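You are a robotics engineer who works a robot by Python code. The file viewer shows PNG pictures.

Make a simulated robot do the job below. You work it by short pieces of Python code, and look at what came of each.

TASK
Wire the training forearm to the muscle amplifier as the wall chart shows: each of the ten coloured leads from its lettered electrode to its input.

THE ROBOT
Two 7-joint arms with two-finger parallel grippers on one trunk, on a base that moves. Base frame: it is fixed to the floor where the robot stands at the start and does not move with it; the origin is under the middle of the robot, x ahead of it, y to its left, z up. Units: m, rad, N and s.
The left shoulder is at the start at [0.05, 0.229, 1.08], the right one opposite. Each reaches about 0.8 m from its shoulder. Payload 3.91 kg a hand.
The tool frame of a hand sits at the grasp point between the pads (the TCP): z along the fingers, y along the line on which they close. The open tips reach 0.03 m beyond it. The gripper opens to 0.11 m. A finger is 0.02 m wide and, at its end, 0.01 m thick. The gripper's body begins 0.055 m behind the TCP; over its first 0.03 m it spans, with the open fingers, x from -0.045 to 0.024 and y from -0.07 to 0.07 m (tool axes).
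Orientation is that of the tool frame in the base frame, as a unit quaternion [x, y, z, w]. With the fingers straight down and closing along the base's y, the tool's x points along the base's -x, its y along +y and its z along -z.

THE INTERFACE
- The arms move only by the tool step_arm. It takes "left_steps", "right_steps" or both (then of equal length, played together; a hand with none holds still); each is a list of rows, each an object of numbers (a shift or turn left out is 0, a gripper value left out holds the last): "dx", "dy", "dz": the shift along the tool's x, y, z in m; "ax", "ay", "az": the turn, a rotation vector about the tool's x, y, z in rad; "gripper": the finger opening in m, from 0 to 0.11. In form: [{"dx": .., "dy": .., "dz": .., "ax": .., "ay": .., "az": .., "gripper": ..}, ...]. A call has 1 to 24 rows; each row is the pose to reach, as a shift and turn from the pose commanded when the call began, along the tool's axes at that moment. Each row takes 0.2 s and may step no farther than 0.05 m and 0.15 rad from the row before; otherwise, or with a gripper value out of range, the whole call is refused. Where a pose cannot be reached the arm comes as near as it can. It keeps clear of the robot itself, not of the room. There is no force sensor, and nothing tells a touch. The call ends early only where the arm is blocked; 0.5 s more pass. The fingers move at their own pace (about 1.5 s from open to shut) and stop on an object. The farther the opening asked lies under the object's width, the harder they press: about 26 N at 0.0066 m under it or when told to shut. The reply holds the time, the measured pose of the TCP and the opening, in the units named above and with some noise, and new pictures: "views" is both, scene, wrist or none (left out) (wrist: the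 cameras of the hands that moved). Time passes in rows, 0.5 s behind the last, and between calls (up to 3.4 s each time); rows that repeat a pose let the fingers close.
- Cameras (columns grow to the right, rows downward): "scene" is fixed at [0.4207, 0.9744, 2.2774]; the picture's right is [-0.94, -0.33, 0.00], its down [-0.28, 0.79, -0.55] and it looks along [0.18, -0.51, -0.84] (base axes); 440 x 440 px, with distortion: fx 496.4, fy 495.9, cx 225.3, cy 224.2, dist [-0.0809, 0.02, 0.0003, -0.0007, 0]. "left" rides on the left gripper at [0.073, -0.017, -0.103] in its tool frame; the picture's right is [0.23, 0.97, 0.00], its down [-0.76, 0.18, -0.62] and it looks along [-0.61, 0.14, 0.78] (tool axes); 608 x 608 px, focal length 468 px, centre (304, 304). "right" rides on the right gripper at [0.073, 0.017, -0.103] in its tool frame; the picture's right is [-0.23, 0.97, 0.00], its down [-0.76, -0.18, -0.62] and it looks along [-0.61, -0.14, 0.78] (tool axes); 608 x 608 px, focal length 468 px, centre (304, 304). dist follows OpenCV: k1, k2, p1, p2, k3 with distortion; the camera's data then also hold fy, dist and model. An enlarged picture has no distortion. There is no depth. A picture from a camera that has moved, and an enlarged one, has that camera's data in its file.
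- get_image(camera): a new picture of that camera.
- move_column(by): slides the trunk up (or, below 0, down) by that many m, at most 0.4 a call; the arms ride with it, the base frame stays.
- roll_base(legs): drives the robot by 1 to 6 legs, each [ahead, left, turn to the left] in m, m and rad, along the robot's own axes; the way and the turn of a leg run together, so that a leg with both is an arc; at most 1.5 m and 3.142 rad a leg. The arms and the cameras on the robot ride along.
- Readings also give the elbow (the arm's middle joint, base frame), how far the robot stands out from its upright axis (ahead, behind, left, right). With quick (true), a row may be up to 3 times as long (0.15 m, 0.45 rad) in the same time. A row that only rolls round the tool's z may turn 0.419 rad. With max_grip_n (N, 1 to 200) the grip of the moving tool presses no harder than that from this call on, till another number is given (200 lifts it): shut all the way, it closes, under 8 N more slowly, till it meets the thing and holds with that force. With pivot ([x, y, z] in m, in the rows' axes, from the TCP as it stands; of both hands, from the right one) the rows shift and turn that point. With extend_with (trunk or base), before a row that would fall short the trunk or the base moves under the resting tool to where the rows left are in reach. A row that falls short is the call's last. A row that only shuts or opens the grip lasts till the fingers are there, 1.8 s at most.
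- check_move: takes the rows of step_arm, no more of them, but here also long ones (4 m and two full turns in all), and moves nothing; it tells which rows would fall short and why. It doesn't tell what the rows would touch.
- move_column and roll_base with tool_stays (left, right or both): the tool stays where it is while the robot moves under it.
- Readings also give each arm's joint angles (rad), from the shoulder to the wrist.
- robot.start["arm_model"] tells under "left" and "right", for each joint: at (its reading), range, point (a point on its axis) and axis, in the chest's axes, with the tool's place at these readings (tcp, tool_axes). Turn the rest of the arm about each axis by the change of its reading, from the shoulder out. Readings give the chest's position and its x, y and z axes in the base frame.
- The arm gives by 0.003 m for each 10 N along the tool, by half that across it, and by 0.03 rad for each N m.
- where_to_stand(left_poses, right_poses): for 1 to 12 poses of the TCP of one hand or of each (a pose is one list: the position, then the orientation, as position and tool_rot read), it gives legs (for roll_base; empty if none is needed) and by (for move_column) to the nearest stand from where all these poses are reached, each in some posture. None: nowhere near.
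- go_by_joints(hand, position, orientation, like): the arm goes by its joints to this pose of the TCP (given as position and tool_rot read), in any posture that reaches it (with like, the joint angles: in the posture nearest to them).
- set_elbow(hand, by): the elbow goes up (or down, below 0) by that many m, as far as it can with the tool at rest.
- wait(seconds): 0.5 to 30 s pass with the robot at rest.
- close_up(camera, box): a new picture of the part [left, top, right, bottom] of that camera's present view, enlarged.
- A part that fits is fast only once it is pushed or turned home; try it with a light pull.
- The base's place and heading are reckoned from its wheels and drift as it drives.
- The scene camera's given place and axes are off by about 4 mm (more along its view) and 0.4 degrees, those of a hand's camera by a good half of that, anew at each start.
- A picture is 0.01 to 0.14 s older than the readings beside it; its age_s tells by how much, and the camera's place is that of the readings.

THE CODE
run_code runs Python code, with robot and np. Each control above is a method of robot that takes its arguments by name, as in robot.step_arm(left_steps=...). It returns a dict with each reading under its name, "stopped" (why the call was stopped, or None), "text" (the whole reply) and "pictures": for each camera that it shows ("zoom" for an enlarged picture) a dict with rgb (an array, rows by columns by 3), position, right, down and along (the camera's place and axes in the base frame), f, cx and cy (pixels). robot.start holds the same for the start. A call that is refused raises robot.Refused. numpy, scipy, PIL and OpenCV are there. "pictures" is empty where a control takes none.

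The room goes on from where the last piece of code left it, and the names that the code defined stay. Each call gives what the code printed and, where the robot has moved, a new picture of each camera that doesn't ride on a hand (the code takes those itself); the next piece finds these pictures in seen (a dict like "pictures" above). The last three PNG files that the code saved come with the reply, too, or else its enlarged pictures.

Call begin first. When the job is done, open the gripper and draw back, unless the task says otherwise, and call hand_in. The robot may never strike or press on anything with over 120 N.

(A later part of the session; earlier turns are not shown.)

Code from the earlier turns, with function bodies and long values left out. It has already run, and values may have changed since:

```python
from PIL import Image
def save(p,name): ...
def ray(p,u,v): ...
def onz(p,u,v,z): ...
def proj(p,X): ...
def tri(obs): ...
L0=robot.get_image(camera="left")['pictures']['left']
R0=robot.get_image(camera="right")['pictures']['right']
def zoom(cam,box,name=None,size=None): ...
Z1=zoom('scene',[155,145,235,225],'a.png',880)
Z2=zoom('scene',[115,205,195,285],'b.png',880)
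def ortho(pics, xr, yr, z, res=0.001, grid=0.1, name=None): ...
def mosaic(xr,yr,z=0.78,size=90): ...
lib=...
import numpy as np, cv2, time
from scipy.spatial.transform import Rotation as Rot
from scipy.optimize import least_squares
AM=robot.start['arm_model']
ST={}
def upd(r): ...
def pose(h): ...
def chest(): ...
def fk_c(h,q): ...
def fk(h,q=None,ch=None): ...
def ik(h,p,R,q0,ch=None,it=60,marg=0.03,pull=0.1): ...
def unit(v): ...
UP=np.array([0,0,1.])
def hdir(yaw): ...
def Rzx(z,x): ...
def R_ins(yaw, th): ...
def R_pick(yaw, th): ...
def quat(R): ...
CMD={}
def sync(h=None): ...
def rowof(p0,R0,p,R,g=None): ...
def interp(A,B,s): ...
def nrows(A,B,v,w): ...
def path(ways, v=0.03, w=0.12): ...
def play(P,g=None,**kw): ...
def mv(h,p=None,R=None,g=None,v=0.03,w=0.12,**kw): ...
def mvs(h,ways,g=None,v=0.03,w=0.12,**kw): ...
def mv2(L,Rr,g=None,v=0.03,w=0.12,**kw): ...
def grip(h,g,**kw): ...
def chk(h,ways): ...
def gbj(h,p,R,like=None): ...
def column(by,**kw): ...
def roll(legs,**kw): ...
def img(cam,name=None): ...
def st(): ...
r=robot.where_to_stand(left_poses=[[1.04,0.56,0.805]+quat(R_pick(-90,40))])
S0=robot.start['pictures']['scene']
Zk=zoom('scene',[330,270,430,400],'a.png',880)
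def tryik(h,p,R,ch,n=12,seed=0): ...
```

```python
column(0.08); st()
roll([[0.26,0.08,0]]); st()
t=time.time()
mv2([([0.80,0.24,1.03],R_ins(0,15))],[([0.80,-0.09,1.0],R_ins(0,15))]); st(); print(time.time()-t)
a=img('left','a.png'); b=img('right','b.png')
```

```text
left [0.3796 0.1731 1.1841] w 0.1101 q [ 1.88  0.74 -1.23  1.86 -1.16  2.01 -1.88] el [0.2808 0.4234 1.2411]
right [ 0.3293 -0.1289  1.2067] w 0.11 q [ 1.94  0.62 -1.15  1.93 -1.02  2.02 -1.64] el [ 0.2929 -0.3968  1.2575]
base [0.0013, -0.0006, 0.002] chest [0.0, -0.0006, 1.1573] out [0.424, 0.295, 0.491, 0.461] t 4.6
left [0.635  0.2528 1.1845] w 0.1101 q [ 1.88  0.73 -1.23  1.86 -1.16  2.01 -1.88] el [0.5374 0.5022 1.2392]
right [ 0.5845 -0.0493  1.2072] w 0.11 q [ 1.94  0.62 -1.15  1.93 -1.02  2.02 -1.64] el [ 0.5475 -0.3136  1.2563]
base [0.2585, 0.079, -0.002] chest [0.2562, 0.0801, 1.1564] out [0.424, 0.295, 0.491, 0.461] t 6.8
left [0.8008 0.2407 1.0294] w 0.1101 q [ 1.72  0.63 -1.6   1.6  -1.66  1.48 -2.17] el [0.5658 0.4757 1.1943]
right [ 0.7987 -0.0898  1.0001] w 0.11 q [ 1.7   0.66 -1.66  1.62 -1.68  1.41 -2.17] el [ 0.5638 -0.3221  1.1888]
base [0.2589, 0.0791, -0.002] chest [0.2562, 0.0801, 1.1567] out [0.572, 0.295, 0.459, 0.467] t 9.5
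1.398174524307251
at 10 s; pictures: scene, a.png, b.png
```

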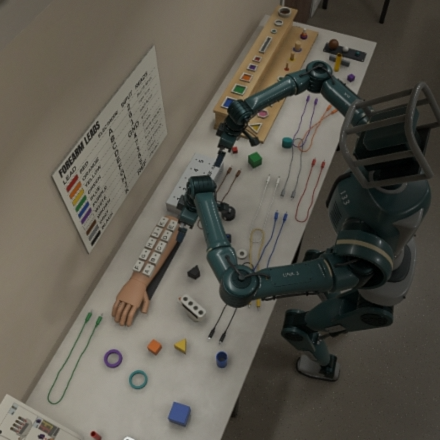

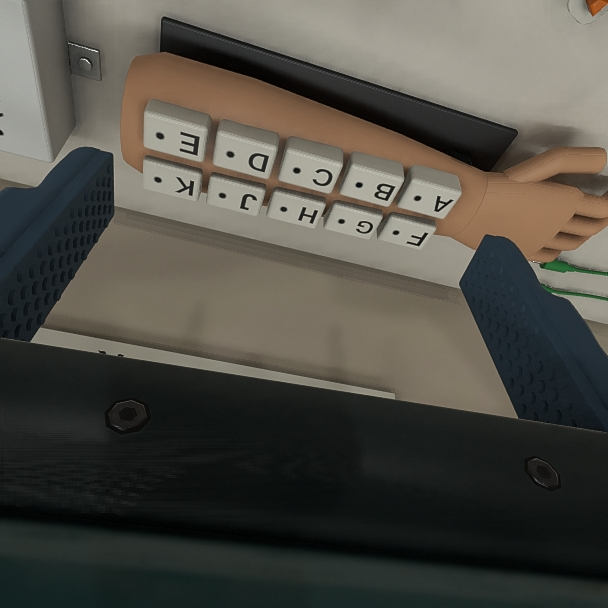

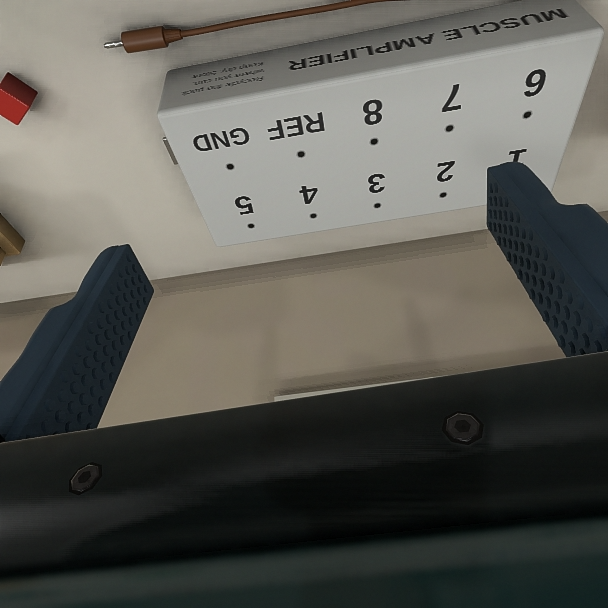

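```python
def dot(p,u,v,rad,search=None):
    # centroid of dark round spot near (u,v); rad = expected radius px
    g=p['rgb'].astype(np.float32).mean(2); H,W=g.shape
    search=search or 2*rad; n=int(search+2.5*rad+2); ui,vi=int(round(u)),int(round(v))
    if ui-n<0 or vi-n<0 or ui+n>=W or vi+n>=H: return None
    w=g[vi-n:vi+n+1,ui-n:ui+n+1]; yy,xx=np.mgrid[-n:n+1,-n:n+1]
    resp=cv2.GaussianBlur(w,(0,0),1.6*rad)-cv2.GaussianBlur(w,(0,0),0.55*rad)
    resp[(xx**2+yy**2)>search**2]=-1e9
    k=np.unravel_index(np.argmax(resp),resp.shape); cx,cy=xx[k],yy[k]
    for it in range(4):
        r=np.hypot(xx-cx,yy-cy); ring=w[(r>1.55*rad+0.5)&(r<2.0*rad+1)]; bg=np.median(ring); dk=np.percentile(w[r<max(0.5*rad,1)],30)
        if bg-dk<25: return None
        a=np.clip((bg-w)/(bg-dk),0,1); a=np.clip((a-0.2)/0.6,0,1)*(r<1.55*rad+0.5)
        cx,cy=(a*xx).sum()/a.sum(),(a*yy).sum()/a.sum()
    return ui+cx,vi+cy,float(np.sqrt(a.sum()/np.pi)),float(ring.std()/(bg-dk))
sp={'1':(212,573),'2':(275,466),'3':(336,362),'4':(395,260),'5':(453,161),'6':(362,625),'7':(423,516),'8':(483,411),'REF':(541,308),'GND':(598,208)}
fp={'A':(380,677),'B':(448,550),'C':(514,427),'D':(579,308),'E':(642,194),'F':(273,636),'G':(342,510),'H':(409,388),'J':(474,270),'K':(540,157)}
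lp={'A':(421,200),'B':(359,184),'C':(295,170),'D':(230,154),'E':(160,136),'F':(396,232),'G':(342,220),'H':(283,208),'J':(223,196),'K':(158,180)}
rp={'6':(527,115),'7':(449,128),'8':(374,141),'REF':(301,154),'GND':(230,166),'2':(443,195),'3':(377,205),'4':(313,216),'5':(251,226)}
SO={}
for k,(u,v) in sp.items(): SO[k]=(Z1,)+dot(Z1,u/2,v/2,3.6)[:2]
for k,(u,v) in fp.items(): SO[k]=(Z2,)+dot(Z2,u/2,v/2,4)[:2]
HOLE={}
for k,(u,v) in lp.items():
    HOLE[k],e=tri([SO[k],(a,)+dot(a,u,v,3.5)[:2]]); print(k,HOLE[k],e)
for k,(u,v) in rp.items():
    HOLE[k],e=tri([SO[k],(b,)+dot(b,u,v,3.5)[:2]]); print(k,HOLE[k],e)
HOLE['1']=2*HOLE['2']-HOLE['3']
for h,p in(('left',a),('right',b)):
    P,R=pose(h); print(R.T@(p['position']-P), R.T@p['right'],R.T@p['down'],R.T@p['along'])
```

```text
A [0.9063 0.3339 0.8445] [0.002, 0.002]
B [0.9037 0.289  0.8474] [0.0021, 0.0021]
C [0.9012 0.2441 0.85  ] [0.0021, 0.0021]
D [0.8988 0.1989 0.8514] [0.0021, 0.0021]
E [0.8969 0.1532 0.8507] [0.0021, 0.0021]
F [0.9425 0.3317 0.844 ] [0.0019, 0.0019]
G [0.9399 0.2867 0.847 ] [0.002, 0.002]
H [0.9375 0.2417 0.8495] [0.002, 0.002]
J [0.9352 0.1965 0.8508] [0.002, 0.002]
K [0.9333 0.1508 0.8503] [0.0019, 0.0019]
6 [0.8907 0.0375 0.8273] [0.0007, 0.0007]
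7 [ 0.887  -0.0091  0.8289] [0.001, 0.001]
8 [ 0.8833 -0.0553  0.8308] [0.0013, 0.0013]
REF [ 0.8793 -0.1008  0.8331] [0.0018, 0.0018]
GND [ 0.8752 -0.1456  0.836 ] [0.0024, 0.0024]
2 [ 0.9413 -0.0123  0.8278] [0.0017, 0.0017]
3 [ 0.9377 -0.0588  0.8291] [0.0021, 0.0021]
4 [ 0.9341 -0.1049  0.8305] [0.0027, 0.0027]
5 [ 0.9305 -0.1507  0.832 ] [0.0033, 0.0033]
[ 0.0746 -0.0195 -0.1037] [0.2273 0.9738 0.0002] [-0.7608  0.1777 -0.6241] [-0.6078  0.1417  0.7813]
[ 0.0703  0.0161 -0.1014] [-0.2272  0.9738 -0.0016] [-0.7613 -0.1787 -0.6233] [-0.6072 -0.1404  0.782 ]
at 10 s; pictures: none, as the robot has not moved
```

```python
CAM0={'left':np.array([0.073,-0.017,-0.103]),'right':np.array([0.073,0.017,-0.103])}
def snap(h,name=None):
    p=dict(img(h,name)); p['hand']=h; p['cmd']=(CMD[h][0].copy(),CMD[h][1].copy()); p['read']=pose(h); p['q']=np.array(ST[h+'_joint angles']); p['ch']=chest(); return p
def lookpose(h,T,R,dist,px=(304,170)):
    s=1 if h=='left' else -1
    right=np.array([0.2273*s,0.9738,0]); down=np.array([-0.761,0.178*s,-0.624]); along=np.array([-0.6075,0.141*s,0.7816])
    d=unit(along+right*(px[0]-304)/467.6+down*(px[1]-304)/467.6)
    return np.asarray(T)-R@(CAM0[h]+d*dist)
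VIEWS=[]
mv('right',[0.68,-0.33,1.1],R_ins(0,20),v=0.04)
Tf=np.mean([HOLE[k] for k in 'ABCDEFGHJK'],0); Ta=np.mean([HOLE[k] for k in sp],0); Tm=(HOLE['D']+HOLE['2'])/2
for T,yaw,th,d in [(Tf,0,15,0.26),(Tf,0,36,0.26),(Tf,-35,25,0.26),(Tf,30,20,0.26),(Tf,0,-5,0.27),(Tm,0,10,0.34),(Tm,-30,30,0.30),(Ta,-20,15,0.28),(Ta,-45,30,0.26),(Ta,-70,10,0.27)]:
    R=R_ins(yaw,th); P=lookpose('left',T,R,d)
    c=chk('left',[(P,R)])
    if 'every row' not in c: print(yaw,th,P,c); continue
    mv('left',P,R,v=0.04); upd(robot.wait(seconds=0.5)); VIEWS.append(snap('left'))
    print(P,pose('left')[0]-P,Rot.from_matrix(R.T@pose('left')[1]).as_rotvec(),R.T@(VIEWS[-1]['position']-P), fk('left')[0]-P)
def sheet(ps,name,n=4,size=304):
    W=Image.new('RGB',(size*n,size*((len(ps)+n-1)//n)))
    for i,p in enumerate(ps): W.paste(Image.fromarray(p['rgb'] if isinstance(p,dict) else p).resize((size,size),Image.BICUBIC),((i%n)*size,(i//n)*size))
    W.save(name)
sheet(VIEWS,'a.png')
```

```text
[0.8606 0.2372 0.9746] [0.0003 0.002  0.0004] [-0.0037  0.0012  0.0025] [ 0.0728 -0.0167 -0.1027] [ 0.0006  0.0017 -0.0016]
[0.8193 0.2372 0.9451] [ 0.0008  0.0012 -0.0001] [-0.0006  0.0019 -0.0019] [ 0.0719 -0.0181 -0.1031] [ 0.0005  0.0013 -0.0007]
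[0.8509 0.284  0.9625] [-0.0012  0.0022 -0.0004] [-0.0071  0.0022 -0.015 ] [ 0.0728 -0.0199 -0.104 ] [-0.0004  0.0015 -0.0009]
[0.8619 0.203  0.969 ] [0.001  0.0033 0.0001] [-0.0021 -0.0004 -0.0123] [ 0.0724 -0.0185 -0.1027] [ 0.0015  0.0031 -0.0013]
0 -5 [0.9043 0.2363 0.9967] left hand would fall short: row 1 (row 1: the arm is stretched; short by 0.004 m and 0.035 rad; no clear posture reaches the last pose from here; it does with the base 0.1 m ahead and 0.0 to the left; it does with the tool turned by [0.367, -0.367, -0.035] rad about the base axes; with extend_with the robot looks for a place from which the rows are in reach)
[0.83   0.0809 1.0378] [ 0.0017  0.002  -0.0003] [-0.0034 -0.0037 -0.0158] [ 0.0719 -0.0194 -0.1015] [ 0.0037  0.0016 -0.0008]
[0.8108 0.146  0.9706] [0.0011 0.0014 0.0001] [-0.0116 -0.002  -0.0094] [ 0.0718 -0.0194 -0.1024] [ 0.0026  0.0009 -0.0012]
[ 0.8412 -0.0391  0.9722] [ 0.0055  0.0026 -0.0012] [-0.005  -0.0004 -0.0118] [ 0.0703 -0.0162 -0.1024] [ 0.0051  0.0025 -0.0021]
[0.8432 0.0029 0.9367] [ 0.0043  0.0017 -0.0013] [-0.0128 -0.0006 -0.0133] [ 0.0715 -0.0165 -0.1021] [ 0.0052  0.0024 -0.0019]
-70 10 [ 0.8863 -0.0089  0.9694] left hand would fall short: row 1 (row 1: joint 7 at its end (1 is at the shoulder); short by 0.043 m and 0.436 rad; no clear posture reaches the last pose from here; it does with the base 0.1 m ahead and 0.0 to the left; it does with the tool turned by [-0.209, -0.471, 0.07] rad about the base axes; with extend_with the robot looks for a place from which the rows are in reach)
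at 28 s; pictures: scene, a.png
```

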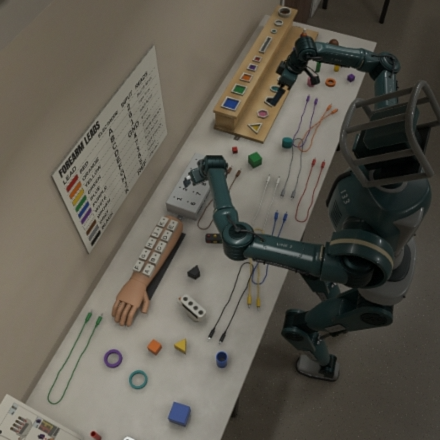

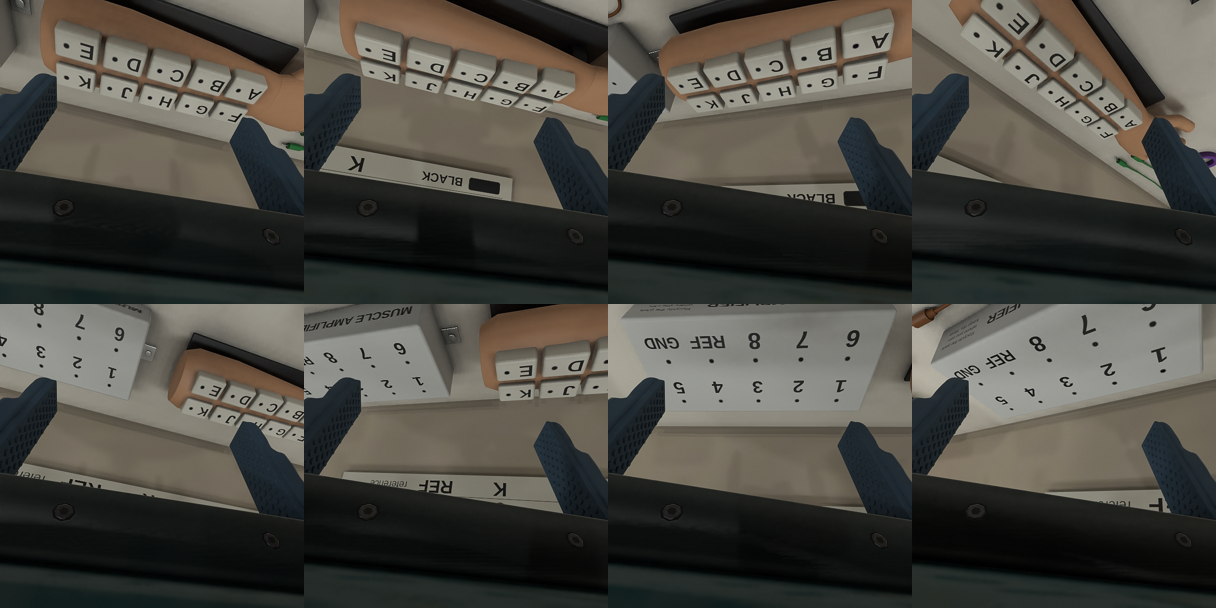

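```python
sync()
mvs('left',[(pose('left')[0]+[-0.03,0,0.08],None),([0.68,0.45,1.1],R_ins(0,20))],v=0.04)
n0=len(VIEWS)
for T,yaw,th,d in [(Ta,0,15,0.27),(Ta,0,36,0.26),(Ta,35,25,0.26),(Ta,-30,20,0.26),(Ta,20,0,0.29),(Tm,0,10,0.34),(Tm,30,30,0.30),(Tf,30,20,0.29),(Tf,45,30,0.27)]:
    sync(); R=R_ins(yaw,th); P=lookpose('right',T,R,d)
    c=chk('right',[(P,R)])
    if 'every row' not in c: print(yaw,th,P,c[:150]); continue
    mv('right',P,R,v=0.04); upd(robot.wait(seconds=0.5)); VIEWS.append(snap('right'))
    print(P,pose('right')[0]-P,Rot.from_matrix(R.T@pose('right')[1]).as_rotvec(),R.T@(VIEWS[-1]['position']-P), fk('right')[0]-P)
sheet(VIEWS[n0:],'a.png',n=5,size=256)
```

```text
[ 0.8454 -0.0502  0.9642] [ 0.0009 -0.0007 -0.0017] [ 0.0022 -0.003   0.0017] [ 0.0715  0.0161 -0.1002] [ 0.0013  0.0004 -0.0023]
[ 0.8102 -0.0511  0.9268] [ 0.0007 -0.      0.001 ] [0.0038 0.0063 0.0051] [ 0.072   0.0161 -0.1016] [ 0.0009 -0.0003  0.0001]
[ 0.8418 -0.098   0.9441] [-0.0004  0.0005 -0.0002] [-0.0026 -0.0101 -0.0074] [ 0.0746  0.0168 -0.1007] [ 0.0005  0.0004 -0.0007]
[ 0.8528 -0.017   0.9507] [-0.0005 -0.0015  0.0009] [ 0.0108 -0.0014  0.0029] [ 0.0716  0.0167 -0.1016] [ 0.0006 -0.0007  0.0004]
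[ 0.8742 -0.0611  0.9949] [ 0.0011 -0.0002 -0.0013] [-0.0036 -0.0027 -0.0069] [ 0.072   0.0145 -0.0995] [ 0.002   0.0009 -0.0025]
[0.83   0.1057 1.0378] [0.0002 0.0003 0.0007] [0.0005 0.0043 0.006 ] [ 0.0719  0.0169 -0.1026] [0.0011 0.0015 0.    ]
[0.8108 0.0405 0.9706] [ 0.0001 -0.0009 -0.001 ] [-0.0015 -0.0063 -0.0041] [ 0.0736  0.0161 -0.1   ] [ 0.0005 -0.0001 -0.001 ]
[0.8377 0.2048 0.9912] [ 0.001   0.0006 -0.0001] [ 0.0034  0.0005 -0.0029] [ 0.0709  0.0163 -0.1004] [0.0016 0.001  0.    ]
[0.8461 0.1782 0.9612] [-0.      0.0014 -0.0005] [-0.0036  0.0071  0.0054] [ 0.0727  0.0165 -0.102 ] [-0.0003  0.0013  0.001 ]
at 52 s; pictures: scene, a.png
```

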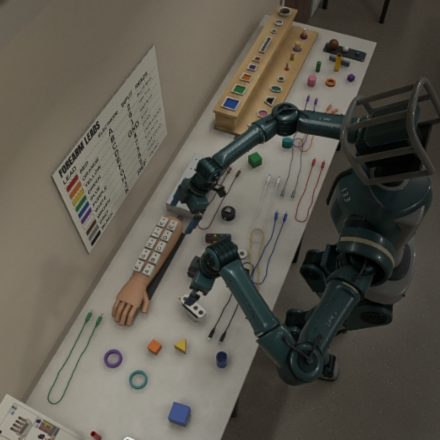

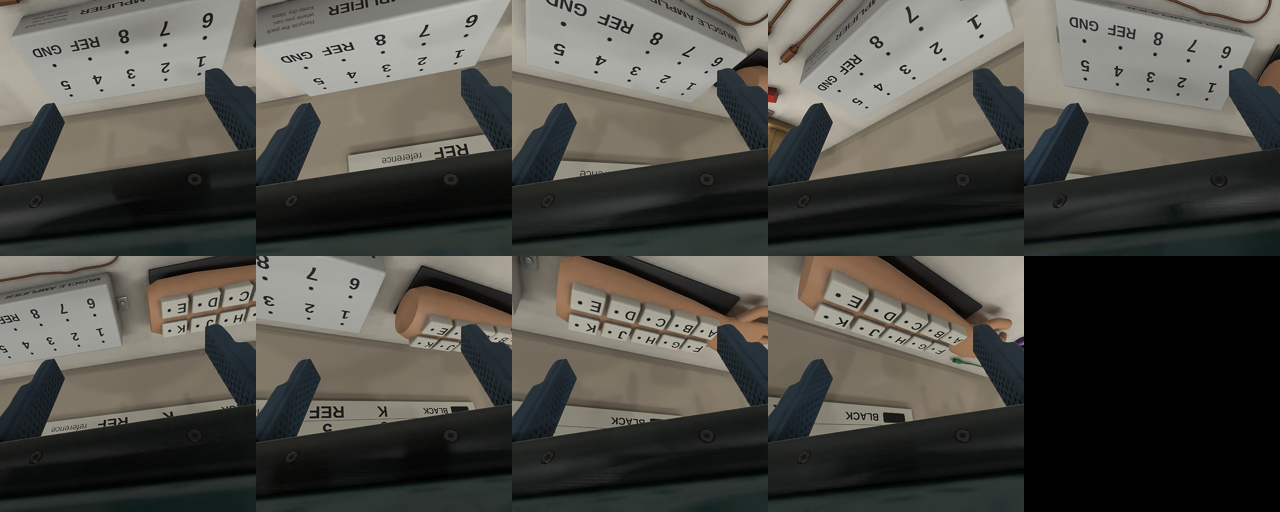

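```python
KEYS=list('ABCDEFGHJK')+['1','2','3','4','5','6','7','8','REF','GND']
# regularise first guess
def detect(p,H,search=9,keys=None):
    out={}
    for k in keys or KEYS:
        X=H[k]; d=np.dot(X-p['position'],p['along'])
        if d<0.05: continue
        u,v=proj(p,X)[0]; dist=np.linalg.norm(X-p['position']); rad=p['f']*0.0021/d
        r=dot(p,u,v,rad,search)
        if r is None: continue
        s=abs((X-p['position'])[2])/dist; er=rad*np.sqrt(s)
        if 0.7*er<r[2]<1.35*er and r[3]<0.25: out[k]=r[:2]
    return out
H0={k:v.copy() for k,v in HOLE.items()}
for k in sp: H0[k]=onz(*SO[k],0.826)+[0.002,0,0]
ims=[]
for p in VIEWS:
    p['det']=detect(p,H0); im=p['rgb'].copy()
    for k in KEYS:
        u,v=proj(p,H0[k])[0]; cv2.circle(im,(int(u),int(v)),2,(0,255,0),-1)
    for k,(u,v) in p['det'].items(): cv2.circle(im,(int(round(u)),int(round(v))),9,(255,0,0),1)
    ims.append(im[:304]); print(len(p['det']),end=' ')
Image.fromarray(np.vstack([np.hstack(ims[i:i+3]) for i in range(0,15,3)])).save('a.png')
```

```text
10 10 10 9 14 4 5 0 8 0 7 0 10 12 9 8 10
at 52 s; pictures: a.png
```

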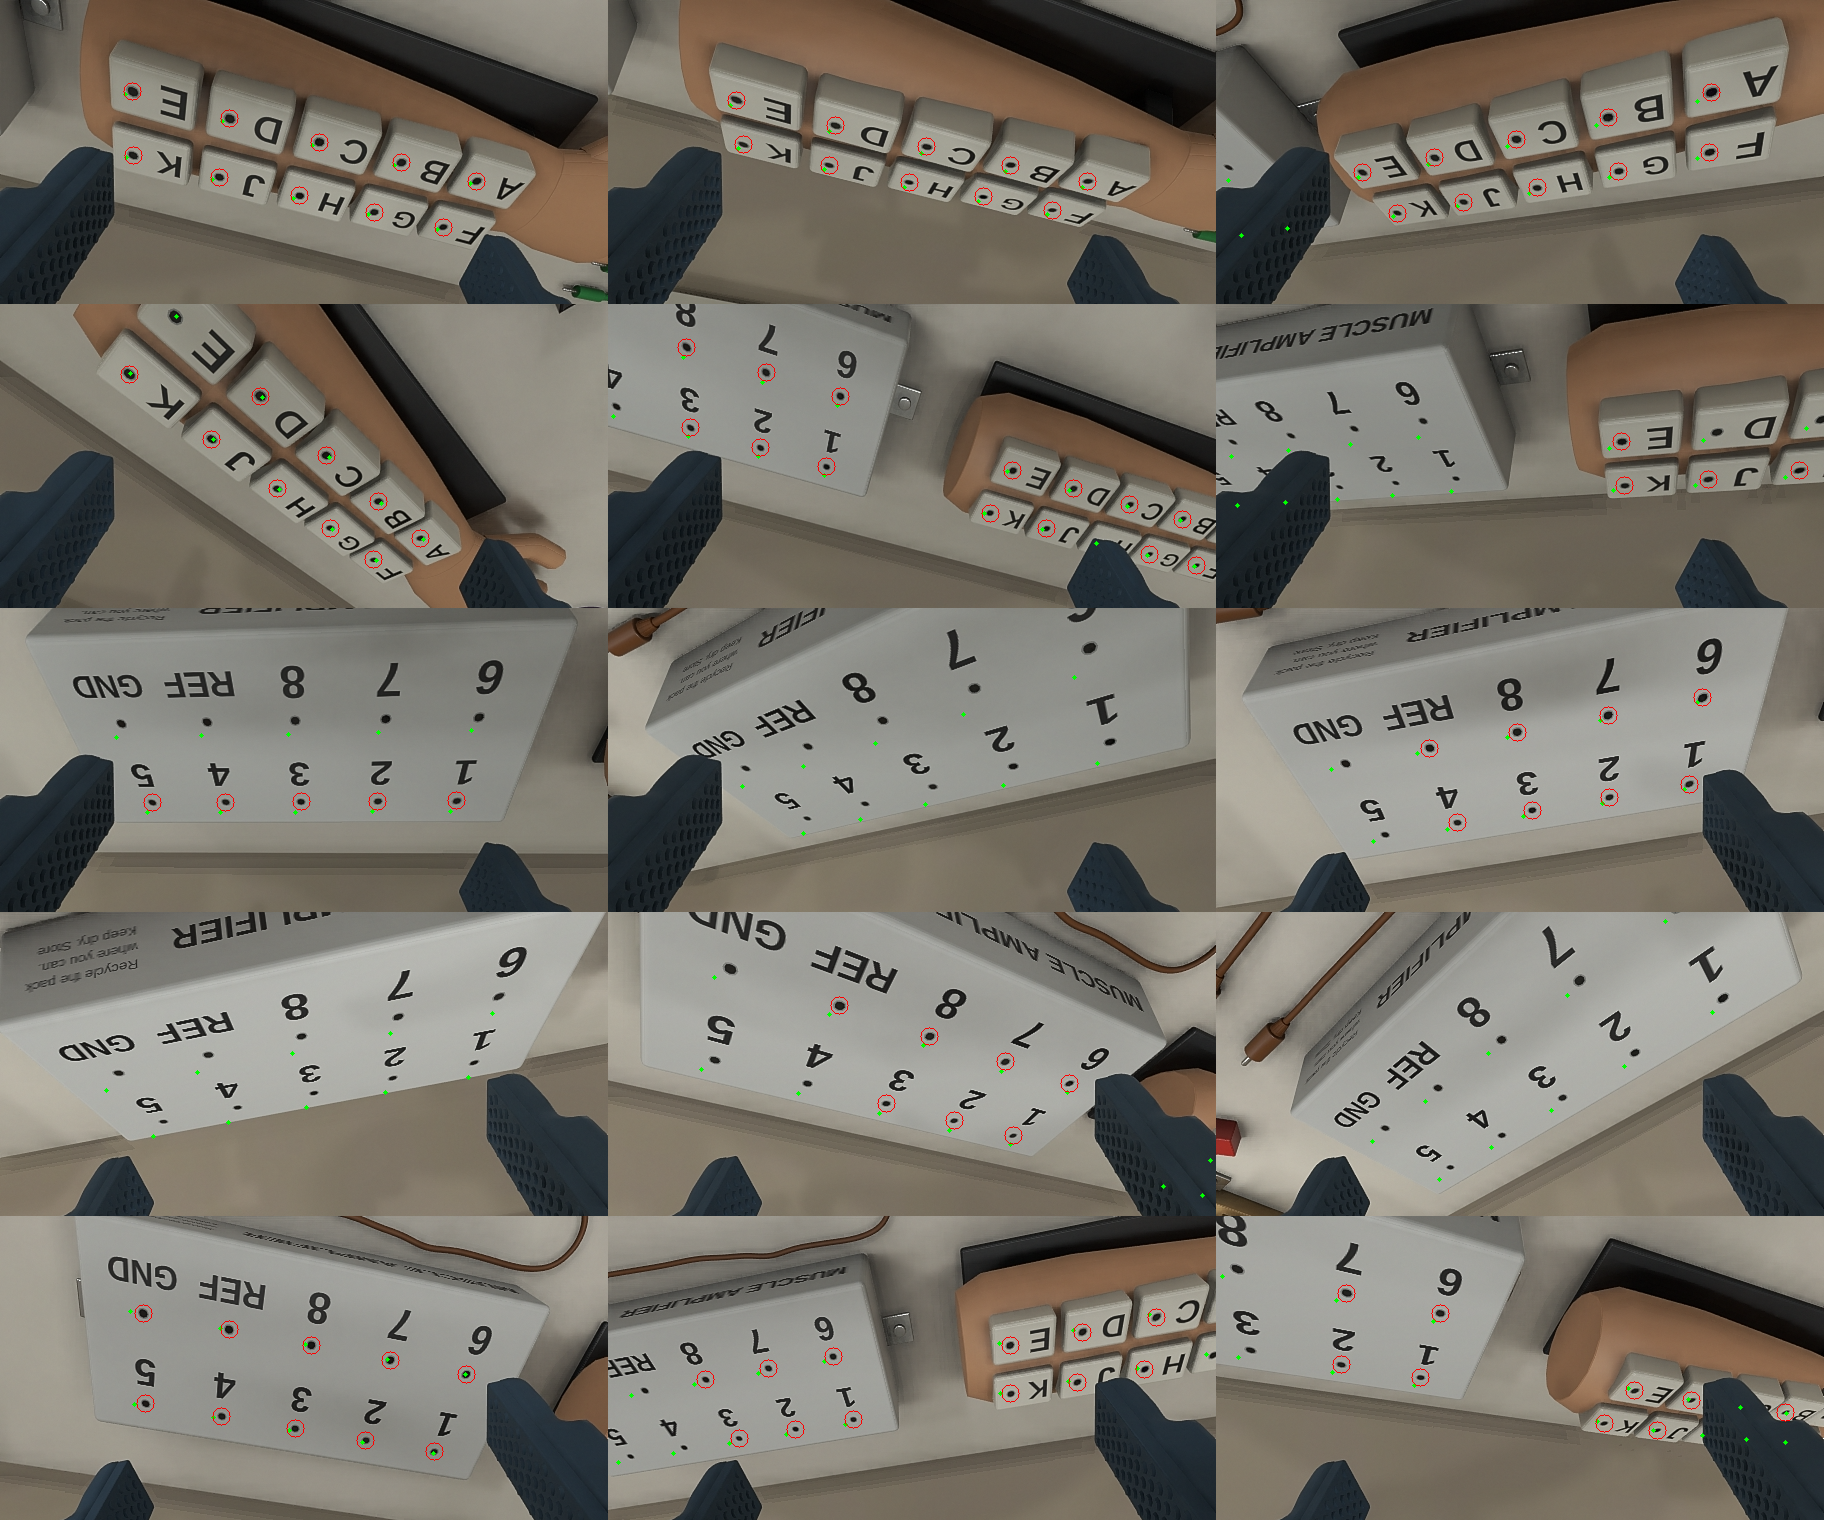

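```python
def camR(p):
    U,_,Vt=np.linalg.svd(np.stack([p['right'],p['down'],p['along']],1)); return U@Vt
def withpose(p,c,R):
    q=dict(p); q['position']=c; q['right'],q['down'],q['along']=R[:,0],R[:,1],R[:,2]; return q
def corr(p,x):
    R=camR(p); return withpose(p,np.asarray(p['position'])+R@x[:3],R@Rot.from_rotvec(x[3:6]).as_matrix())
def bundle(VIEWS,H0,free=False,sp_=0.0007,sr_=0.002):
    n=len(VIEWS)
    def unpack(x):
        H={k:x[12+3*i:15+3*i] for i,k in enumerate(KEYS)}; return {'left':x[:6],'right':x[6:12]},H,x[72:].reshape(-1,6)
    def res(x):
        M,H,D=unpack(x); r=[]
        for i,p in enumerate(VIEWS):
            q=corr(p,M[p['hand']]+(D[i] if free else 0))
            if p['det']: r.append((proj(q,np.array([H[k] for k in p['det']]))-np.array(list(p['det'].values()))).ravel()/0.2)
        r.append(x[:12]/np.array([.003]*3+[.005]*3+[.003]*3+[.005]*3))
        if free: r.append((D/np.array([sp_]*3+[sr_]*3)).ravel())
        return np.concatenate(r)
    x0=np.r_[np.zeros(12),np.concatenate([H0[k] for k in KEYS]),np.zeros(6*n if free else 0)]
    s=least_squares(res,x0,loss='soft_l1',x_scale=0.001,max_nfev=40); return unpack(s.x),s
(M,H1,D),s=bundle(VIEWS,H0); print(M, np.sqrt(np.mean(s.fun**2))*0.2)
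for p in VIEWS: p['det']=detect(corr(p,M[p['hand']]),H1,6); print(len(p['det']),end=' ')
(M,H1,D),s=bundle(VIEWS,H1); print(M, np.sqrt(np.mean(s.fun**2))*0.2)
(M2,H2,D),s=bundle(VIEWS,H1,True); print(M2, np.sqrt(np.mean(s.fun**2))*0.2); print(D*1000)
for k in KEYS: print(k,H1[k],H2[k])
```

```text
{'left': array([ 0.0005, -0.0019,  0.0073, -0.0124,  0.0037, -0.0014]), 'right': array([-0.0003, -0.0013,  0.0009, -0.0051, -0.002 , -0.0015])} 1.089167459892907
10 10 10 9 14 12 10 9 10 9 9 8 10 15 11 10 10 {'left': array([-0.0001, -0.0006,  0.0087, -0.0034,  0.0053,  0.0032]), 'right': array([-0.002 , -0.0013,  0.0015, -0.0025,  0.0012,  0.0029])} 1.1358223530806215
{'left': array([ 0.001 ,  0.0007,  0.0088, -0.0006,  0.0036,  0.001 ]), 'right': array([ 0.0005, -0.0015,  0.0009, -0.0043, -0.0044,  0.0006])} 0.06329657454229252
[[-1.254   0.8751 -0.4241 -0.5929 -0.8954  0.4464]
 [-0.1008  0.0078 -0.2928 -0.1432  0.0782 -0.3978]
 [ 0.4045 -0.399   0.0867  0.7681  1.443   0.1535]
 [-0.0447  0.1324  0.0306  0.1904  0.0839  0.6325]
 [ 0.2348  0.9501 -0.2343 -0.2724 -0.2048 -0.8868]
 [ 0.2824 -0.2915  0.1395 -0.1537 -0.4962  0.1403]
 [-0.1475 -0.4306  0.7147  0.569  -0.3762  0.6046]
 [ 0.1192 -0.2407  0.2752 -0.4233  1.1688 -0.5684]
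 [-0.0646 -1.0419 -0.0438  0.7777  0.0966  1.103 ]
 [-0.0954  0.7015  0.239  -0.966  -0.4175 -1.0668]
 [-0.4107  0.7352  0.0813 -0.8236 -0.0737 -0.2054]
 [-0.565  -0.1608  0.1436 -0.1008 -2.4304 -0.2851]
 [ 1.0567 -0.1383 -0.3484  0.4176  2.486  -1.0047]
 [ 0.196  -0.1604  0.3634 -0.0463  0.2427  0.9643]
 [-0.0461  0.0596 -0.0708  0.3042  0.5145  1.0231]
 [-0.2376 -0.4442 -0.7754  1.0167 -1.2064  0.1299]
 [ 0.6556  0.2939  0.2332 -1.2862  0.1402 -0.4607]]
A [0.9115 0.3376 0.8399] [0.9121 0.3387 0.8395]
B [0.9088 0.2928 0.8428] [0.9093 0.2938 0.8426]
C [0.9061 0.2482 0.8454] [0.9065 0.2489 0.8455]
D [0.9037 0.2034 0.8471] [0.9037 0.2041 0.8476]
E [0.9008 0.1585 0.8479] [0.9009 0.1592 0.8483]
F [0.9474 0.3353 0.8399] [0.948  0.3365 0.8396]
G [0.9447 0.2906 0.8428] [0.9452 0.2916 0.8427]
H [0.9419 0.2461 0.8456] [0.9424 0.2467 0.8456]
J [0.9396 0.2012 0.8472] [0.9396 0.2018 0.8476]
K [0.9368 0.1563 0.8478] [0.9368 0.157  0.8484]
1 [0.951  0.0366 0.8163] [0.9513 0.0371 0.8165]
2 [ 0.9482 -0.0112  0.8161] [ 0.9483 -0.0108  0.8165]
3 [ 0.9454 -0.0589  0.816 ] [ 0.9453 -0.0585  0.8165]
4 [ 0.9429 -0.1071  0.8154] [ 0.9423 -0.1063  0.8166]
5 [ 0.9399 -0.1549  0.8154] [ 0.9394 -0.1541  0.8166]
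6 [0.8964 0.0398 0.8159] [0.8965 0.0405 0.8165]
7 [ 0.8935 -0.008   0.8158] [ 0.8936 -0.0073  0.8165]
8 [ 0.8907 -0.0557  0.8157] [ 0.8906 -0.0551  0.8165]
REF [ 0.888  -0.1038  0.8152] [ 0.8876 -0.1029  0.8164]
GND [ 0.8856 -0.1523  0.8145] [ 0.8846 -0.1507  0.8166]
at 52 s; pictures: none, as the robot has not moved
```

```python
def bundle2(VIEWS,H0,usef=True):
    n=len(VIEWS)
    def unpack(x):
        H={k:x[18+3*i:21+3*i] for i,k in enumerate(KEYS)}; return {'left':x[:9],'right':x[9:18]},H,x[78:].reshape(-1,6)
    def cam(x,i):
        M,H,D=unpack(x); p=VIEWS[i]; m=M[p['hand']]; q=corr(p,m[:6]+D[i]); q['f']=p['f']+1000*m[6]; q['cx']=p['cx']+1000*m[7]; q['cy']=p['cy']+1000*m[8]; return q
    def res(x):
        M,H,D=unpack(x); r=[]
        for i,p in enumerate(VIEWS):
            r.append((proj(cam(x,i),np.array([H[k] for k in p['det']]))-np.array(list(p['det'].values()))).ravel()/0.08)
        sg=[.005]*3+[.005]*3+([0.005,0.002,0.002] if usef else [1e-6]*3)
        r.append(x[:18]/np.array(sg*2)); r.append((D/np.array([0.0005]*3+[0.001]*3)).ravel())
        r.append([(np.linalg.norm(H['1']-H['5'])-0.192)/0.0002,(np.linalg.norm((H['A']-H['E'])[:2])-0.180)/0.0002])
        return np.concatenate(r)
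    x0=np.r_[np.zeros(18),np.concatenate([H0[k] for k in KEYS]),np.zeros(6*n)]
    s=least_squares(res,x0,loss='soft_l1',x_scale=0.001,max_nfev=60); return unpack(s.x),s,[cam(s.x,i) for i in range(n)]
for uf in (True,False):
    (M3,H3,D3),s,CV=bundle2(VIEWS,H2,uf); print(M3,s.cost,D3.std(0)); print(np.sqrt(np.diag(np.linalg.inv(s.jac.T@s.jac)))[:18])
MOUNT={}
for h in('left','right'):
    for nm in('read','fk'):
        T=[];Rs=[]
        for p,c in zip(VIEWS,CV):
            if p['hand']!=h: continue
            P,R=p['read'] if nm=='read' else fk(h,p['q'],p['ch'])[:2]
            T.append(R.T@(c['position']-P)); Rs.append(R.T@camR(c))
        Rm=Rot.from_matrix(np.array(Rs)).mean()
        print(h,nm,np.mean(T,0),np.std(T,0),(Rm.inv()*Rot.from_matrix(np.array(Rs))).as_rotvec().std(0))
        if nm=='read': MOUNT[h]=(np.mean(T,0),Rm.as_matrix())
    print(MOUNT[h][1].T)
    print('given',np.mean([p['read'][1].T@(p['position']-p['read'][0]) for p in VIEWS if p['hand']==h],0))
for k in KEYS: print(k,H3[k])
```

```text
{'left': array([ 0.0008,  0.0004,  0.0088, -0.0009,  0.003 ,  0.0006,  0.0002, -0.0008,  0.0001]), 'right': array([ 0.0002, -0.0017,  0.0012, -0.0033, -0.0049,  0.0001, -0.0002, -0.0005, -0.0006])} 39.33024468303923 [0.0006 0.0006 0.0003 0.0005 0.0009 0.0008]
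[0.0004 0.0009 0.0008 0.0023 0.0013 0.0011 0.0007 0.0003 0.001  0.0005 0.0009 0.0007 0.0023 0.0014 0.0011 0.0006 0.0003 0.001 ]
{'left': array([ 0.0014,  0.0021,  0.0031, -0.0008,  0.0004,  0.    ,  0.    , -0.    ,  0.    ]), 'right': array([-0.0007, -0.0002,  0.0007, -0.    , -0.0003,  0.0003,  0.    , -0.    , -0.    ])} 3151.762824201957 [0.0005 0.0005 0.0003 0.0002 0.0001 0.0001]
[0.0009 0.0015 0.0012 0.0031 0.0026 0.0018 0.     0.     0.     0.0007 0.0011 0.0007 0.0018 0.0017 0.0014 0.     0.     0.    ]
left read [ 0.0696 -0.0168 -0.1022] [0.0011 0.0005 0.0008] [0.0018 0.0017 0.0014]
left fk [ 0.0699 -0.0167 -0.1032] [0.001  0.0005 0.0007] [0.0011 0.0009 0.0011]
[[ 0.2268  0.9739 -0.0009]
 [-0.7613  0.1767 -0.6238]
 [-0.6074  0.1422  0.7815]]
given [ 0.0731 -0.0192 -0.1034]
right read [ 0.0726  0.0155 -0.1007] [0.0004 0.0007 0.0006] [0.0017 0.0024 0.0017]
right fk [ 0.0732  0.015  -0.1011] [0.0004 0.0007 0.0006] [0.0008 0.0013 0.0009]
[[-0.2269  0.9739  0.0006]
 [-0.7617 -0.1771 -0.6232]
 [-0.6068 -0.1418  0.7821]]
given [ 0.0727  0.0163 -0.1014]
A [0.9117 0.3393 0.8395]
B [0.9089 0.2942 0.8426]
C [0.9064 0.2489 0.8454]
D [0.9035 0.2039 0.8475]
E [0.9006 0.1589 0.8482]
F [0.9479 0.337  0.8397]
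G [0.9452 0.2918 0.8427]
H [0.9424 0.2466 0.8456]
J [0.9395 0.2017 0.8477]
K [0.9366 0.1567 0.8484]
1 [0.9512 0.0372 0.8165]
2 [ 0.9483 -0.0108  0.8165]
3 [ 0.9453 -0.0588  0.8166]
4 [ 0.9424 -0.1065  0.8166]
5 [ 0.9394 -0.1543  0.8166]
6 [0.8963 0.0405 0.8164]
7 [ 0.8935 -0.0075  0.8165]
8 [ 0.8905 -0.0555  0.8166]
REF [ 0.8875 -0.1033  0.8165]
GND [ 0.8846 -0.151   0.8167]
at 52 s; pictures: none, as the robot has not moved
```

```python
def fixc(p):
    if not p.get('_fixed'):
        p['cx']=p['cx']-0.5; p['cy']=p['cy']-0.5; p['_fixed']=True
    return p
for p in VIEWS: fixc(p)
(M2,H2,D),s=bundle(VIEWS,H2,True,0.0005,0.001); print(M2,s.cost)
sc=(0.192/np.linalg.norm(H2['1']-H2['5'])+0.180/np.linalg.norm((H2['A']-H2['E'])[:2]))/2; print('scale',sc)
CV=[corr(p,M2[p['hand']]+D[i]) for i,p in enumerate(VIEWS)]
HOLE={k:v.copy() for k,v in H2.items()}
MOUNT={}
for h in('left','right'):
    for nm in('read','fk'):
        T=[];Rs=[]
        for p,c in zip(VIEWS,CV):
            if p['hand']!=h: continue
            P,R=p['read'] if nm=='read' else fk(h,p['q'],p['ch'])[:2]
            T.append(R.T@(c['position']-P)); Rs.append(R.T@camR(c))
        Rm=Rot.from_matrix(np.array(Rs)).mean()
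        print(h,nm,np.mean(T,0),np.std(T,0),(Rm.inv()*Rot.from_matrix(np.array(Rs))).as_rotvec().std(0))
        MOUNT[h,nm]=(np.mean(T,0),Rm.as_matrix())
    MOUNT[h]=MOUNT[h,'read']; print(MOUNT[h][1].T)
MC=M2
sync()
mvs('right',[(pose('right')[0]+[-0.03,0,0.08],None),([0.72,-0.05,1.08],R_ins(70,50))],v=0.04); st()
```

```text
{'left': array([0.0009, 0.0004, 0.0091, 0.0002, 0.0035, 0.0004]), 'right': array([ 0.0003, -0.0017,  0.0011, -0.0033, -0.0046,  0.0002])} 29.925363710373464
scale 1.001698748489133
left read [ 0.0674 -0.017  -0.0966] [0.001  0.0005 0.0005] [0.0017 0.0015 0.0011]
left fk [ 0.0676 -0.017  -0.0977] [0.0009 0.0003 0.0004] [0.0011 0.0008 0.001 ]
[[ 0.2284  0.9736 -0.0035]
 [-0.7621  0.1765 -0.623 ]
 [-0.6059  0.145   0.7822]]
right read [ 0.0732  0.0167 -0.0995] [0.0004 0.0007 0.0005] [0.0018 0.0021 0.0013]
right fk [ 0.0738  0.0163 -0.0999] [0.0004 0.0006 0.0005] [0.0007 0.001  0.0007]
[[-0.2294  0.9733  0.004 ]
 [-0.7598 -0.1765 -0.6257]
 [-0.6083 -0.1465  0.78  ]]
OFF right 0.1002 0.223
time_s: 53.7
left_position: [0.6808, 0.4509, 1.1015]
left_tool_rot: [0.001, 0.985, 0.001, 0.172]
left_width: 0.1101
left_joint angles: [1.765, 1.396, -1.415, 2.026, -1.593, 1.587, -2.519]
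left_elbow: [0.3791, 0.6124, 1.1893]
right_position: [0.7582, 0.0414, 1.0648]
right_tool_rot: [-0.462, 0.81, 0.1
Traceback (most recent call last):
  File "code17", line 25, in <module>
    mvs('right',[(pose('right')[0]+[-0.03,0,0.08],None),([0.72,-0.05,1.08],R_ins(70,50))],v=0.04); st()
    ~~~^^^^^^^^^^^^^^^^^^^^^^^^^^^^^^^^^^^^^^^^^^^^^^^^^^^^^^^^^^^^^^^^^^^^^^^^^^^^^^^^^^^^^^^^^^
RuntimeError: move fell short
at 54 s; pictures: scene
```

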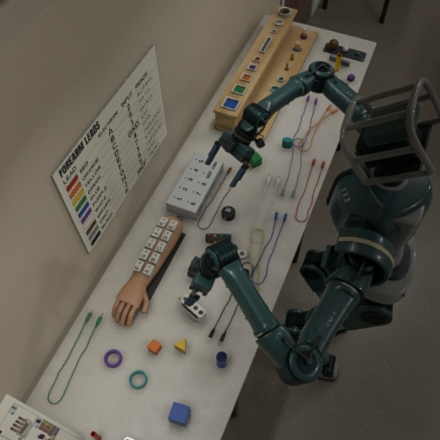

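```python
sync(); st(); print(chk('right',[([0.72,-0.05,1.08],R_ins(70,50))]))
print(robot.wait(seconds=0.5)['text'])
```

```text
left [0.6808 0.4509 1.1015] w 0.1101 q [ 1.76  1.4  -1.42  2.03 -1.59  1.59 -2.52] el [0.3791 0.6124 1.1893]
right [0.7582 0.0414 1.0648] w 0.11 q [ 1.6   0.7  -1.5   1.85 -1.59  0.92 -3.02] el [ 0.5571 -0.3337  1.1797]
base [0.259, 0.0792, -0.002] chest [0.2572, 0.0797, 1.1713] out [0.571, 0.295, 0.594, 0.475] t 53.7
right hand would fall short: row 1 (row 1: joint 7 at its end (1 is at the shoulder); short by 0.099 m and 0.227 rad; another posture of the arm reaches the last pose; with extend_with the robot looks for a place from which the rows are in reach)
time_s: 54.2
left_position: [0.6806, 0.4504, 1.1017]
left_tool_rot: [0.003, 0.985, 0.0, 0.174]
left_width: 0.1101
left_joint angles: [1.765, 1.395, -1.415, 2.026, -1.593, 1.585, -2.519]
left_elbow: [0.3791, 0.6124, 1.1893]
right_position: [0.7582, 0.0413, 1.0649]
right_tool_rot: [-0.463, 0.811, 0.187, 0.306]
right_width: 0.11
right_joint angles: [1.6, 0.705, -1.496, 1.848, -1.588, 0.923, -3.014]
right_elbow: [0.5571, -0.3337, 1.1797]
trunk travel left (down, up): [-0.388, 0.115]
robot x, y, heading: [0.259, 0.0791, -0.002]
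stands out: [0.571, 0.295, 0.594, 0.475]
chest position: [0.2568, 0.0795, 1.1714]
chest axes: [[1.0, -0.0016, 0.0001], [0.0016, 1.0, 0.0001], [-0.0001, -0.0001, 1.0]]
at 54 s; pictures: scene
```

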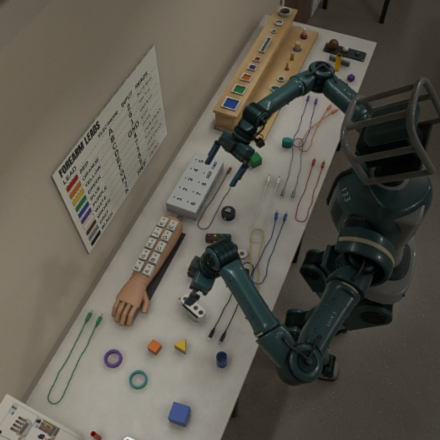

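```python
def shot(h,name=None):
    p=fixc(snap(h,name)); return corr(p,MC[h])
def zshot(h,X,half,name=None,base=None):
    # enlarged picture round world point X (or pixel), half = half-size in px of the full view
    if len(X)==3:
        b=base or campred(h); u,v=proj(b,X)[0]
    else: u,v=X
    u=np.clip(u,half,608-half); v=np.clip(v,half,608-half)
    p=fixc(dict(zoom(h,[u-half,v-half,u+half,v+half],name))); p['hand']=h; p['read']=pose(h); p['q']=np.array(ST[h+'_joint angles']); p['ch']=chest()
    return corr(p,MC[h])
def campred(h,P=None,R=None):
    if P is None: P,R=pose(h)
    t,Rm=MOUNT[h]; return withpose(dict(f=467.6,cx=303.5,cy=303.5),P+R@t,R@Rm)
def toolof(p):
    # tool pose from a (corrected) picture's camera
    t,Rm=MOUNT[p['hand']]; R=camR(p)@Rm.T; return np.asarray(p['position'])-R@t,R
mv('right',[0.80,0.02,1.05],R_ins(40,38),g=0.012)
T=pose('right')[0]+pose('right')[1][:,2]*0.0
R=R_ins(-52,58); P=lookpose('left',T,R,0.30,(304,130)); print(P,chk('left',[(P,R)]))
```

```text
[0.6944 0.1464 1.1311] every row is in reach
at 55 s; pictures: scene
```

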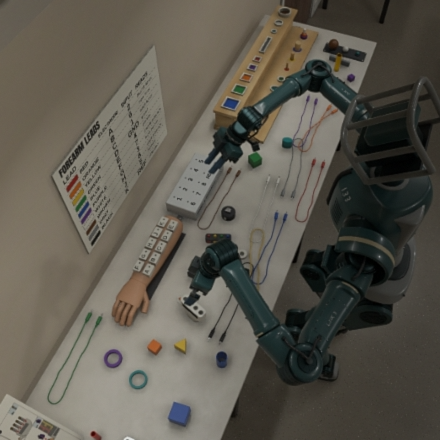

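```python
P=lookpose('left',T,R,0.33,(304,130)); mv('left',P,R); st()
a=shot('left','a.png'); Pt,Rt=pose('right')
z=zshot('left',Pt-0.015*Rt[:,2],90)
im=cv2.resize(z['rgb'],None,fx=1.5,fy=1.5,interpolation=cv2.INTER_CUBIC)
def drawp(im,p,X,col=(255,0,0),s=1,closed=False):
    uv=(proj(p,np.array(X))+0.5)*s-0.5; cv2.polylines(im,[np.round(uv*16).astype(np.int32)],closed,col,1,cv2.LINE_AA,4)
drawp(im,z,[Pt+Rt@np.array(v) for v in [(-.01,.016,-.03),(-.01,.016,.03),(.01,.016,.03),(.01,.016,-.03)]],s=1.5)
drawp(im,z,[Pt+Rt@np.array(v) for v in [(-.01,.006,-.03),(-.01,.006,.03),(.01,.006,.03),(.01,.006,-.03)]],(0,255,0),s=1.5)
Image.fromarray(im).save('b.png'); shot('right','c.png')
```

```text
left [0.6757 0.1679 1.138 ] w 0.1101 q [ 1.6   1.08 -1.35  2.34 -1.83  0.8  -2.62] el [0.472  0.5748 1.1861]
right [0.7988 0.02   1.0505] w 0.0117 q [ 1.65  0.64 -1.6   1.78 -1.82  0.99 -2.61] el [ 0.5666 -0.3175  1.1953]
base [0.259, 0.0791, -0.002] chest [0.2561, 0.0806, 1.1762] out [0.572, 0.295, 0.554, 0.459] t 57.9
at 58 s; pictures: scene, a.png, b.png, c.png
```

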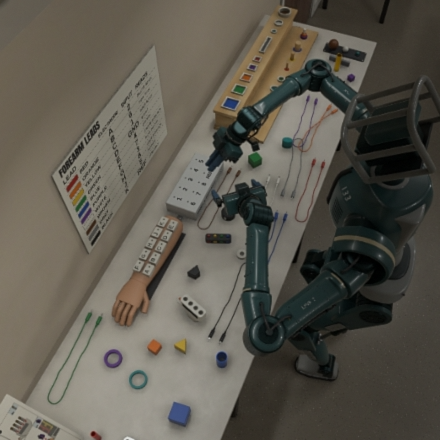

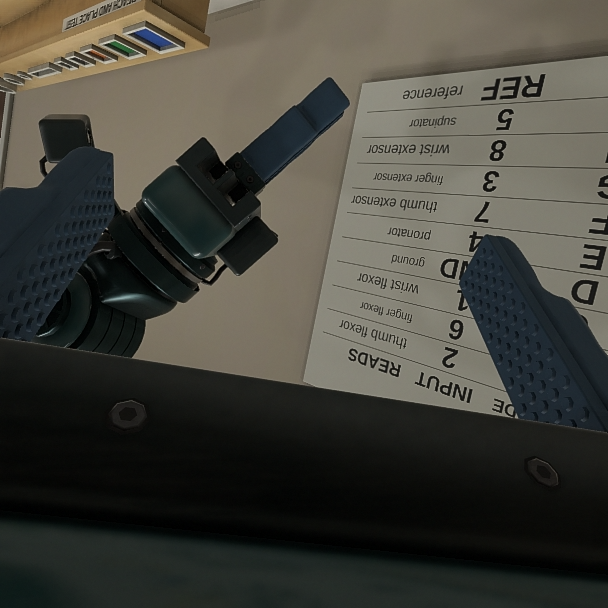

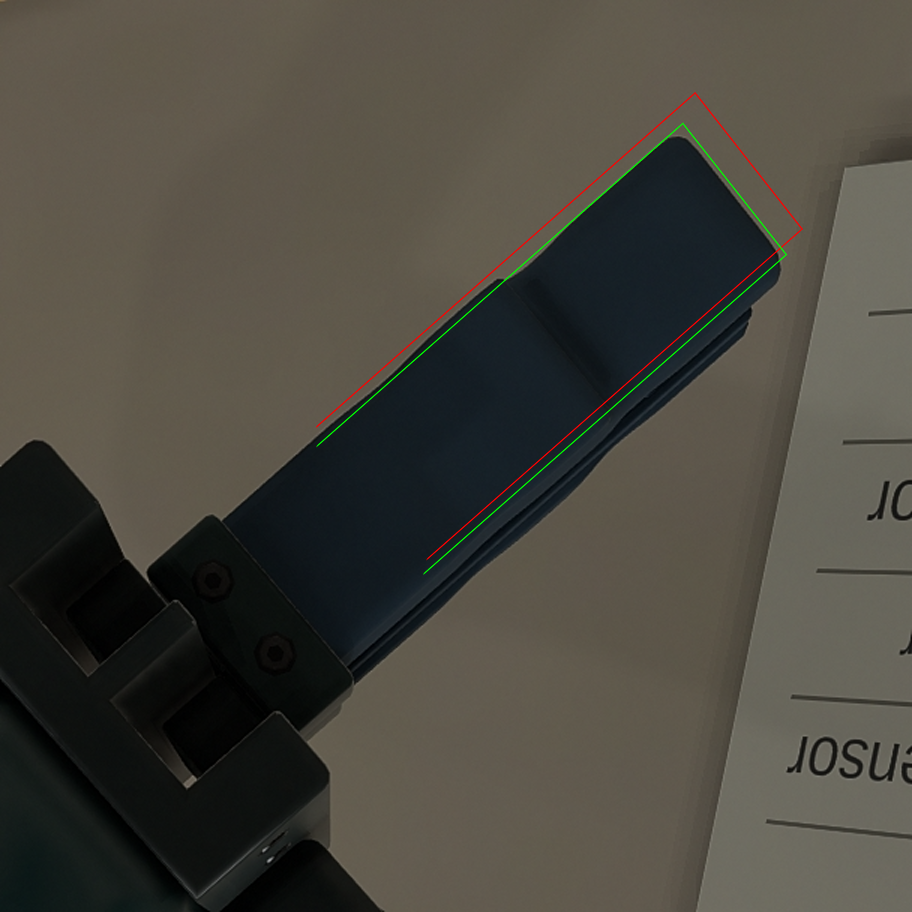

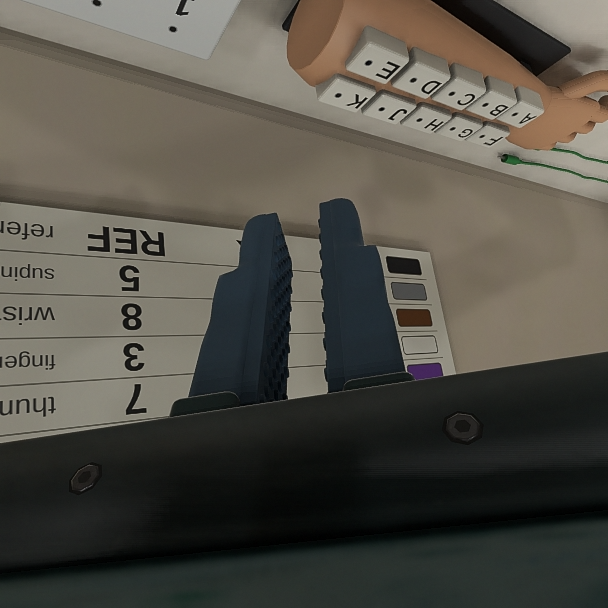

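```python
def flip(q):
    q=np.array(q,float).copy(); w=lambda a:(a+np.pi)%(2*np.pi)-np.pi
    q[4]=w(q[4]+np.pi); q[5]=-q[5]; q[6]=w(q[6]+np.pi); return q
QN=np.array([1.3,0.6,-1.6,1.6,-2.0,1.0,-1.5])
for cz in (1.17,1.27):
 for dx in (0.33,0.42):
  for dy in (-0.3,-0.15,0.0):
    ch=(np.array([0,0,cz]),np.eye(3))
    q,e=ik('right',[dx,dy,0.805],R_pick(-90,38),[0.8,0.2,-1.6,1.6,1.5,-1.7,0.3],ch)
    q2,e2=ik('left',[dx,dy,0.805],R_pick(-90,38),[0.7,0.4,-1.4,1.8,-2.1,0.7,-0.3],ch)
    print(cz,dx,dy,'R',np.round(q,2),round(e,3),np.round(fk('right',q,ch)[2][3],2),' L',np.round(q2,2),round(e2,3))
```

```text
1.17 0.33 -0.3 R [ 1.25  0.65 -2.06  1.92  0.95 -1.96 -0.08] 0.0 [ 0.29 -0.4   1.08]  L [ 0.83 -0.22 -1.55  1.16 -2.08  0.56 -0.28] 0.0
1.17 0.33 -0.15 R [ 1.33  0.13 -2.14  1.67  1.34 -1.92  0.13] 0.0 [ 0.35 -0.25  1.09]  L [ 0.69  0.25 -1.38  1.67 -2.13  0.7  -0.38] 0.0
1.17 0.33 0.0 R [ 1.24 -0.33 -2.1   1.16  1.46 -1.98  0.03] 0.002 [ 0.32 -0.11  1.07]  L [ 0.61  0.71 -1.29  1.92 -1.82  0.67 -0.71] 0.0
1.17 0.42 -0.3 R [ 1.23  0.58 -1.92  1.61  0.9  -1.91 -0.37] 0.0 [ 0.3  -0.38  1.07]  L [ 0.94 -0.35 -1.49  0.72 -1.53  0.58 -0.87] 0.0
1.17 0.42 -0.15 R [ 1.27  0.13 -2.    1.35  1.16 -1.95 -0.21] 0.0 [ 0.34 -0.25  1.07]  L [ 0.89  0.18 -1.45  1.35 -1.68  0.62 -0.71] 0.0
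1.17 0.42 0.0 R [ 1.14 -0.37 -1.93  0.72  1.11 -1.98 -0.37] 0.008 [ 0.3  -0.1   1.05]  L [ 0.79  0.59 -1.31  1.61 -1.49  0.72 -0.97] 0.0
1.27 0.33 -0.3 R [ 0.88  0.59 -1.86  1.6   0.66 -1.89 -0.22] 0.0 [ 0.25 -0.38  1.09]  L [ 0.67 -0.36 -1.55  0.71 -1.69  0.41 -0.9 ] 0.0
1.27 0.33 -0.15 R [ 0.95  0.13 -1.97  1.35  0.93 -1.95 -0.06] 0.0 [ 0.3  -0.25  1.08]  L [ 0.59  0.18 -1.45  1.35 -1.93  0.5  -0.73] 0.0
1.27 0.33 0.0 R [ 0.77 -0.36 -1.77  0.71  0.71 -1.98 -0.27] 0.006 [ 0.24 -0.1   1.06]  L [ 0.53  0.6  -1.37  1.6  -1.61  0.52 -1.08] 0.0
1.27 0.42 -0.3 R [ 0.91  0.47 -1.72  1.28  0.61 -1.81 -0.48] 0.0 [ 0.27 -0.35  1.09]  L [ 0.81 -0.37 -1.21  0.06 -1.23  0.61 -1.7 ] 0.145
1.27 0.42 -0.15 R [ 0.91  0.05 -1.76  0.98  0.72 -1.9  -0.41] 0.0 [ 0.29 -0.22  1.08]  L [ 0.74  0.05 -1.41  0.98 -1.45  0.57 -1.18] 0.0
1.27 0.42 0.0 R [ 0.81 -0.37 -1.48  0.23  0.37 -1.81 -0.58] 0.156 [ 0.25 -0.1   1.08]  L [ 0.65  0.45 -1.29  1.27 -1.36  0.68 -1.34] 0.0
at 58 s; pictures: none, as the robot has not moved
```

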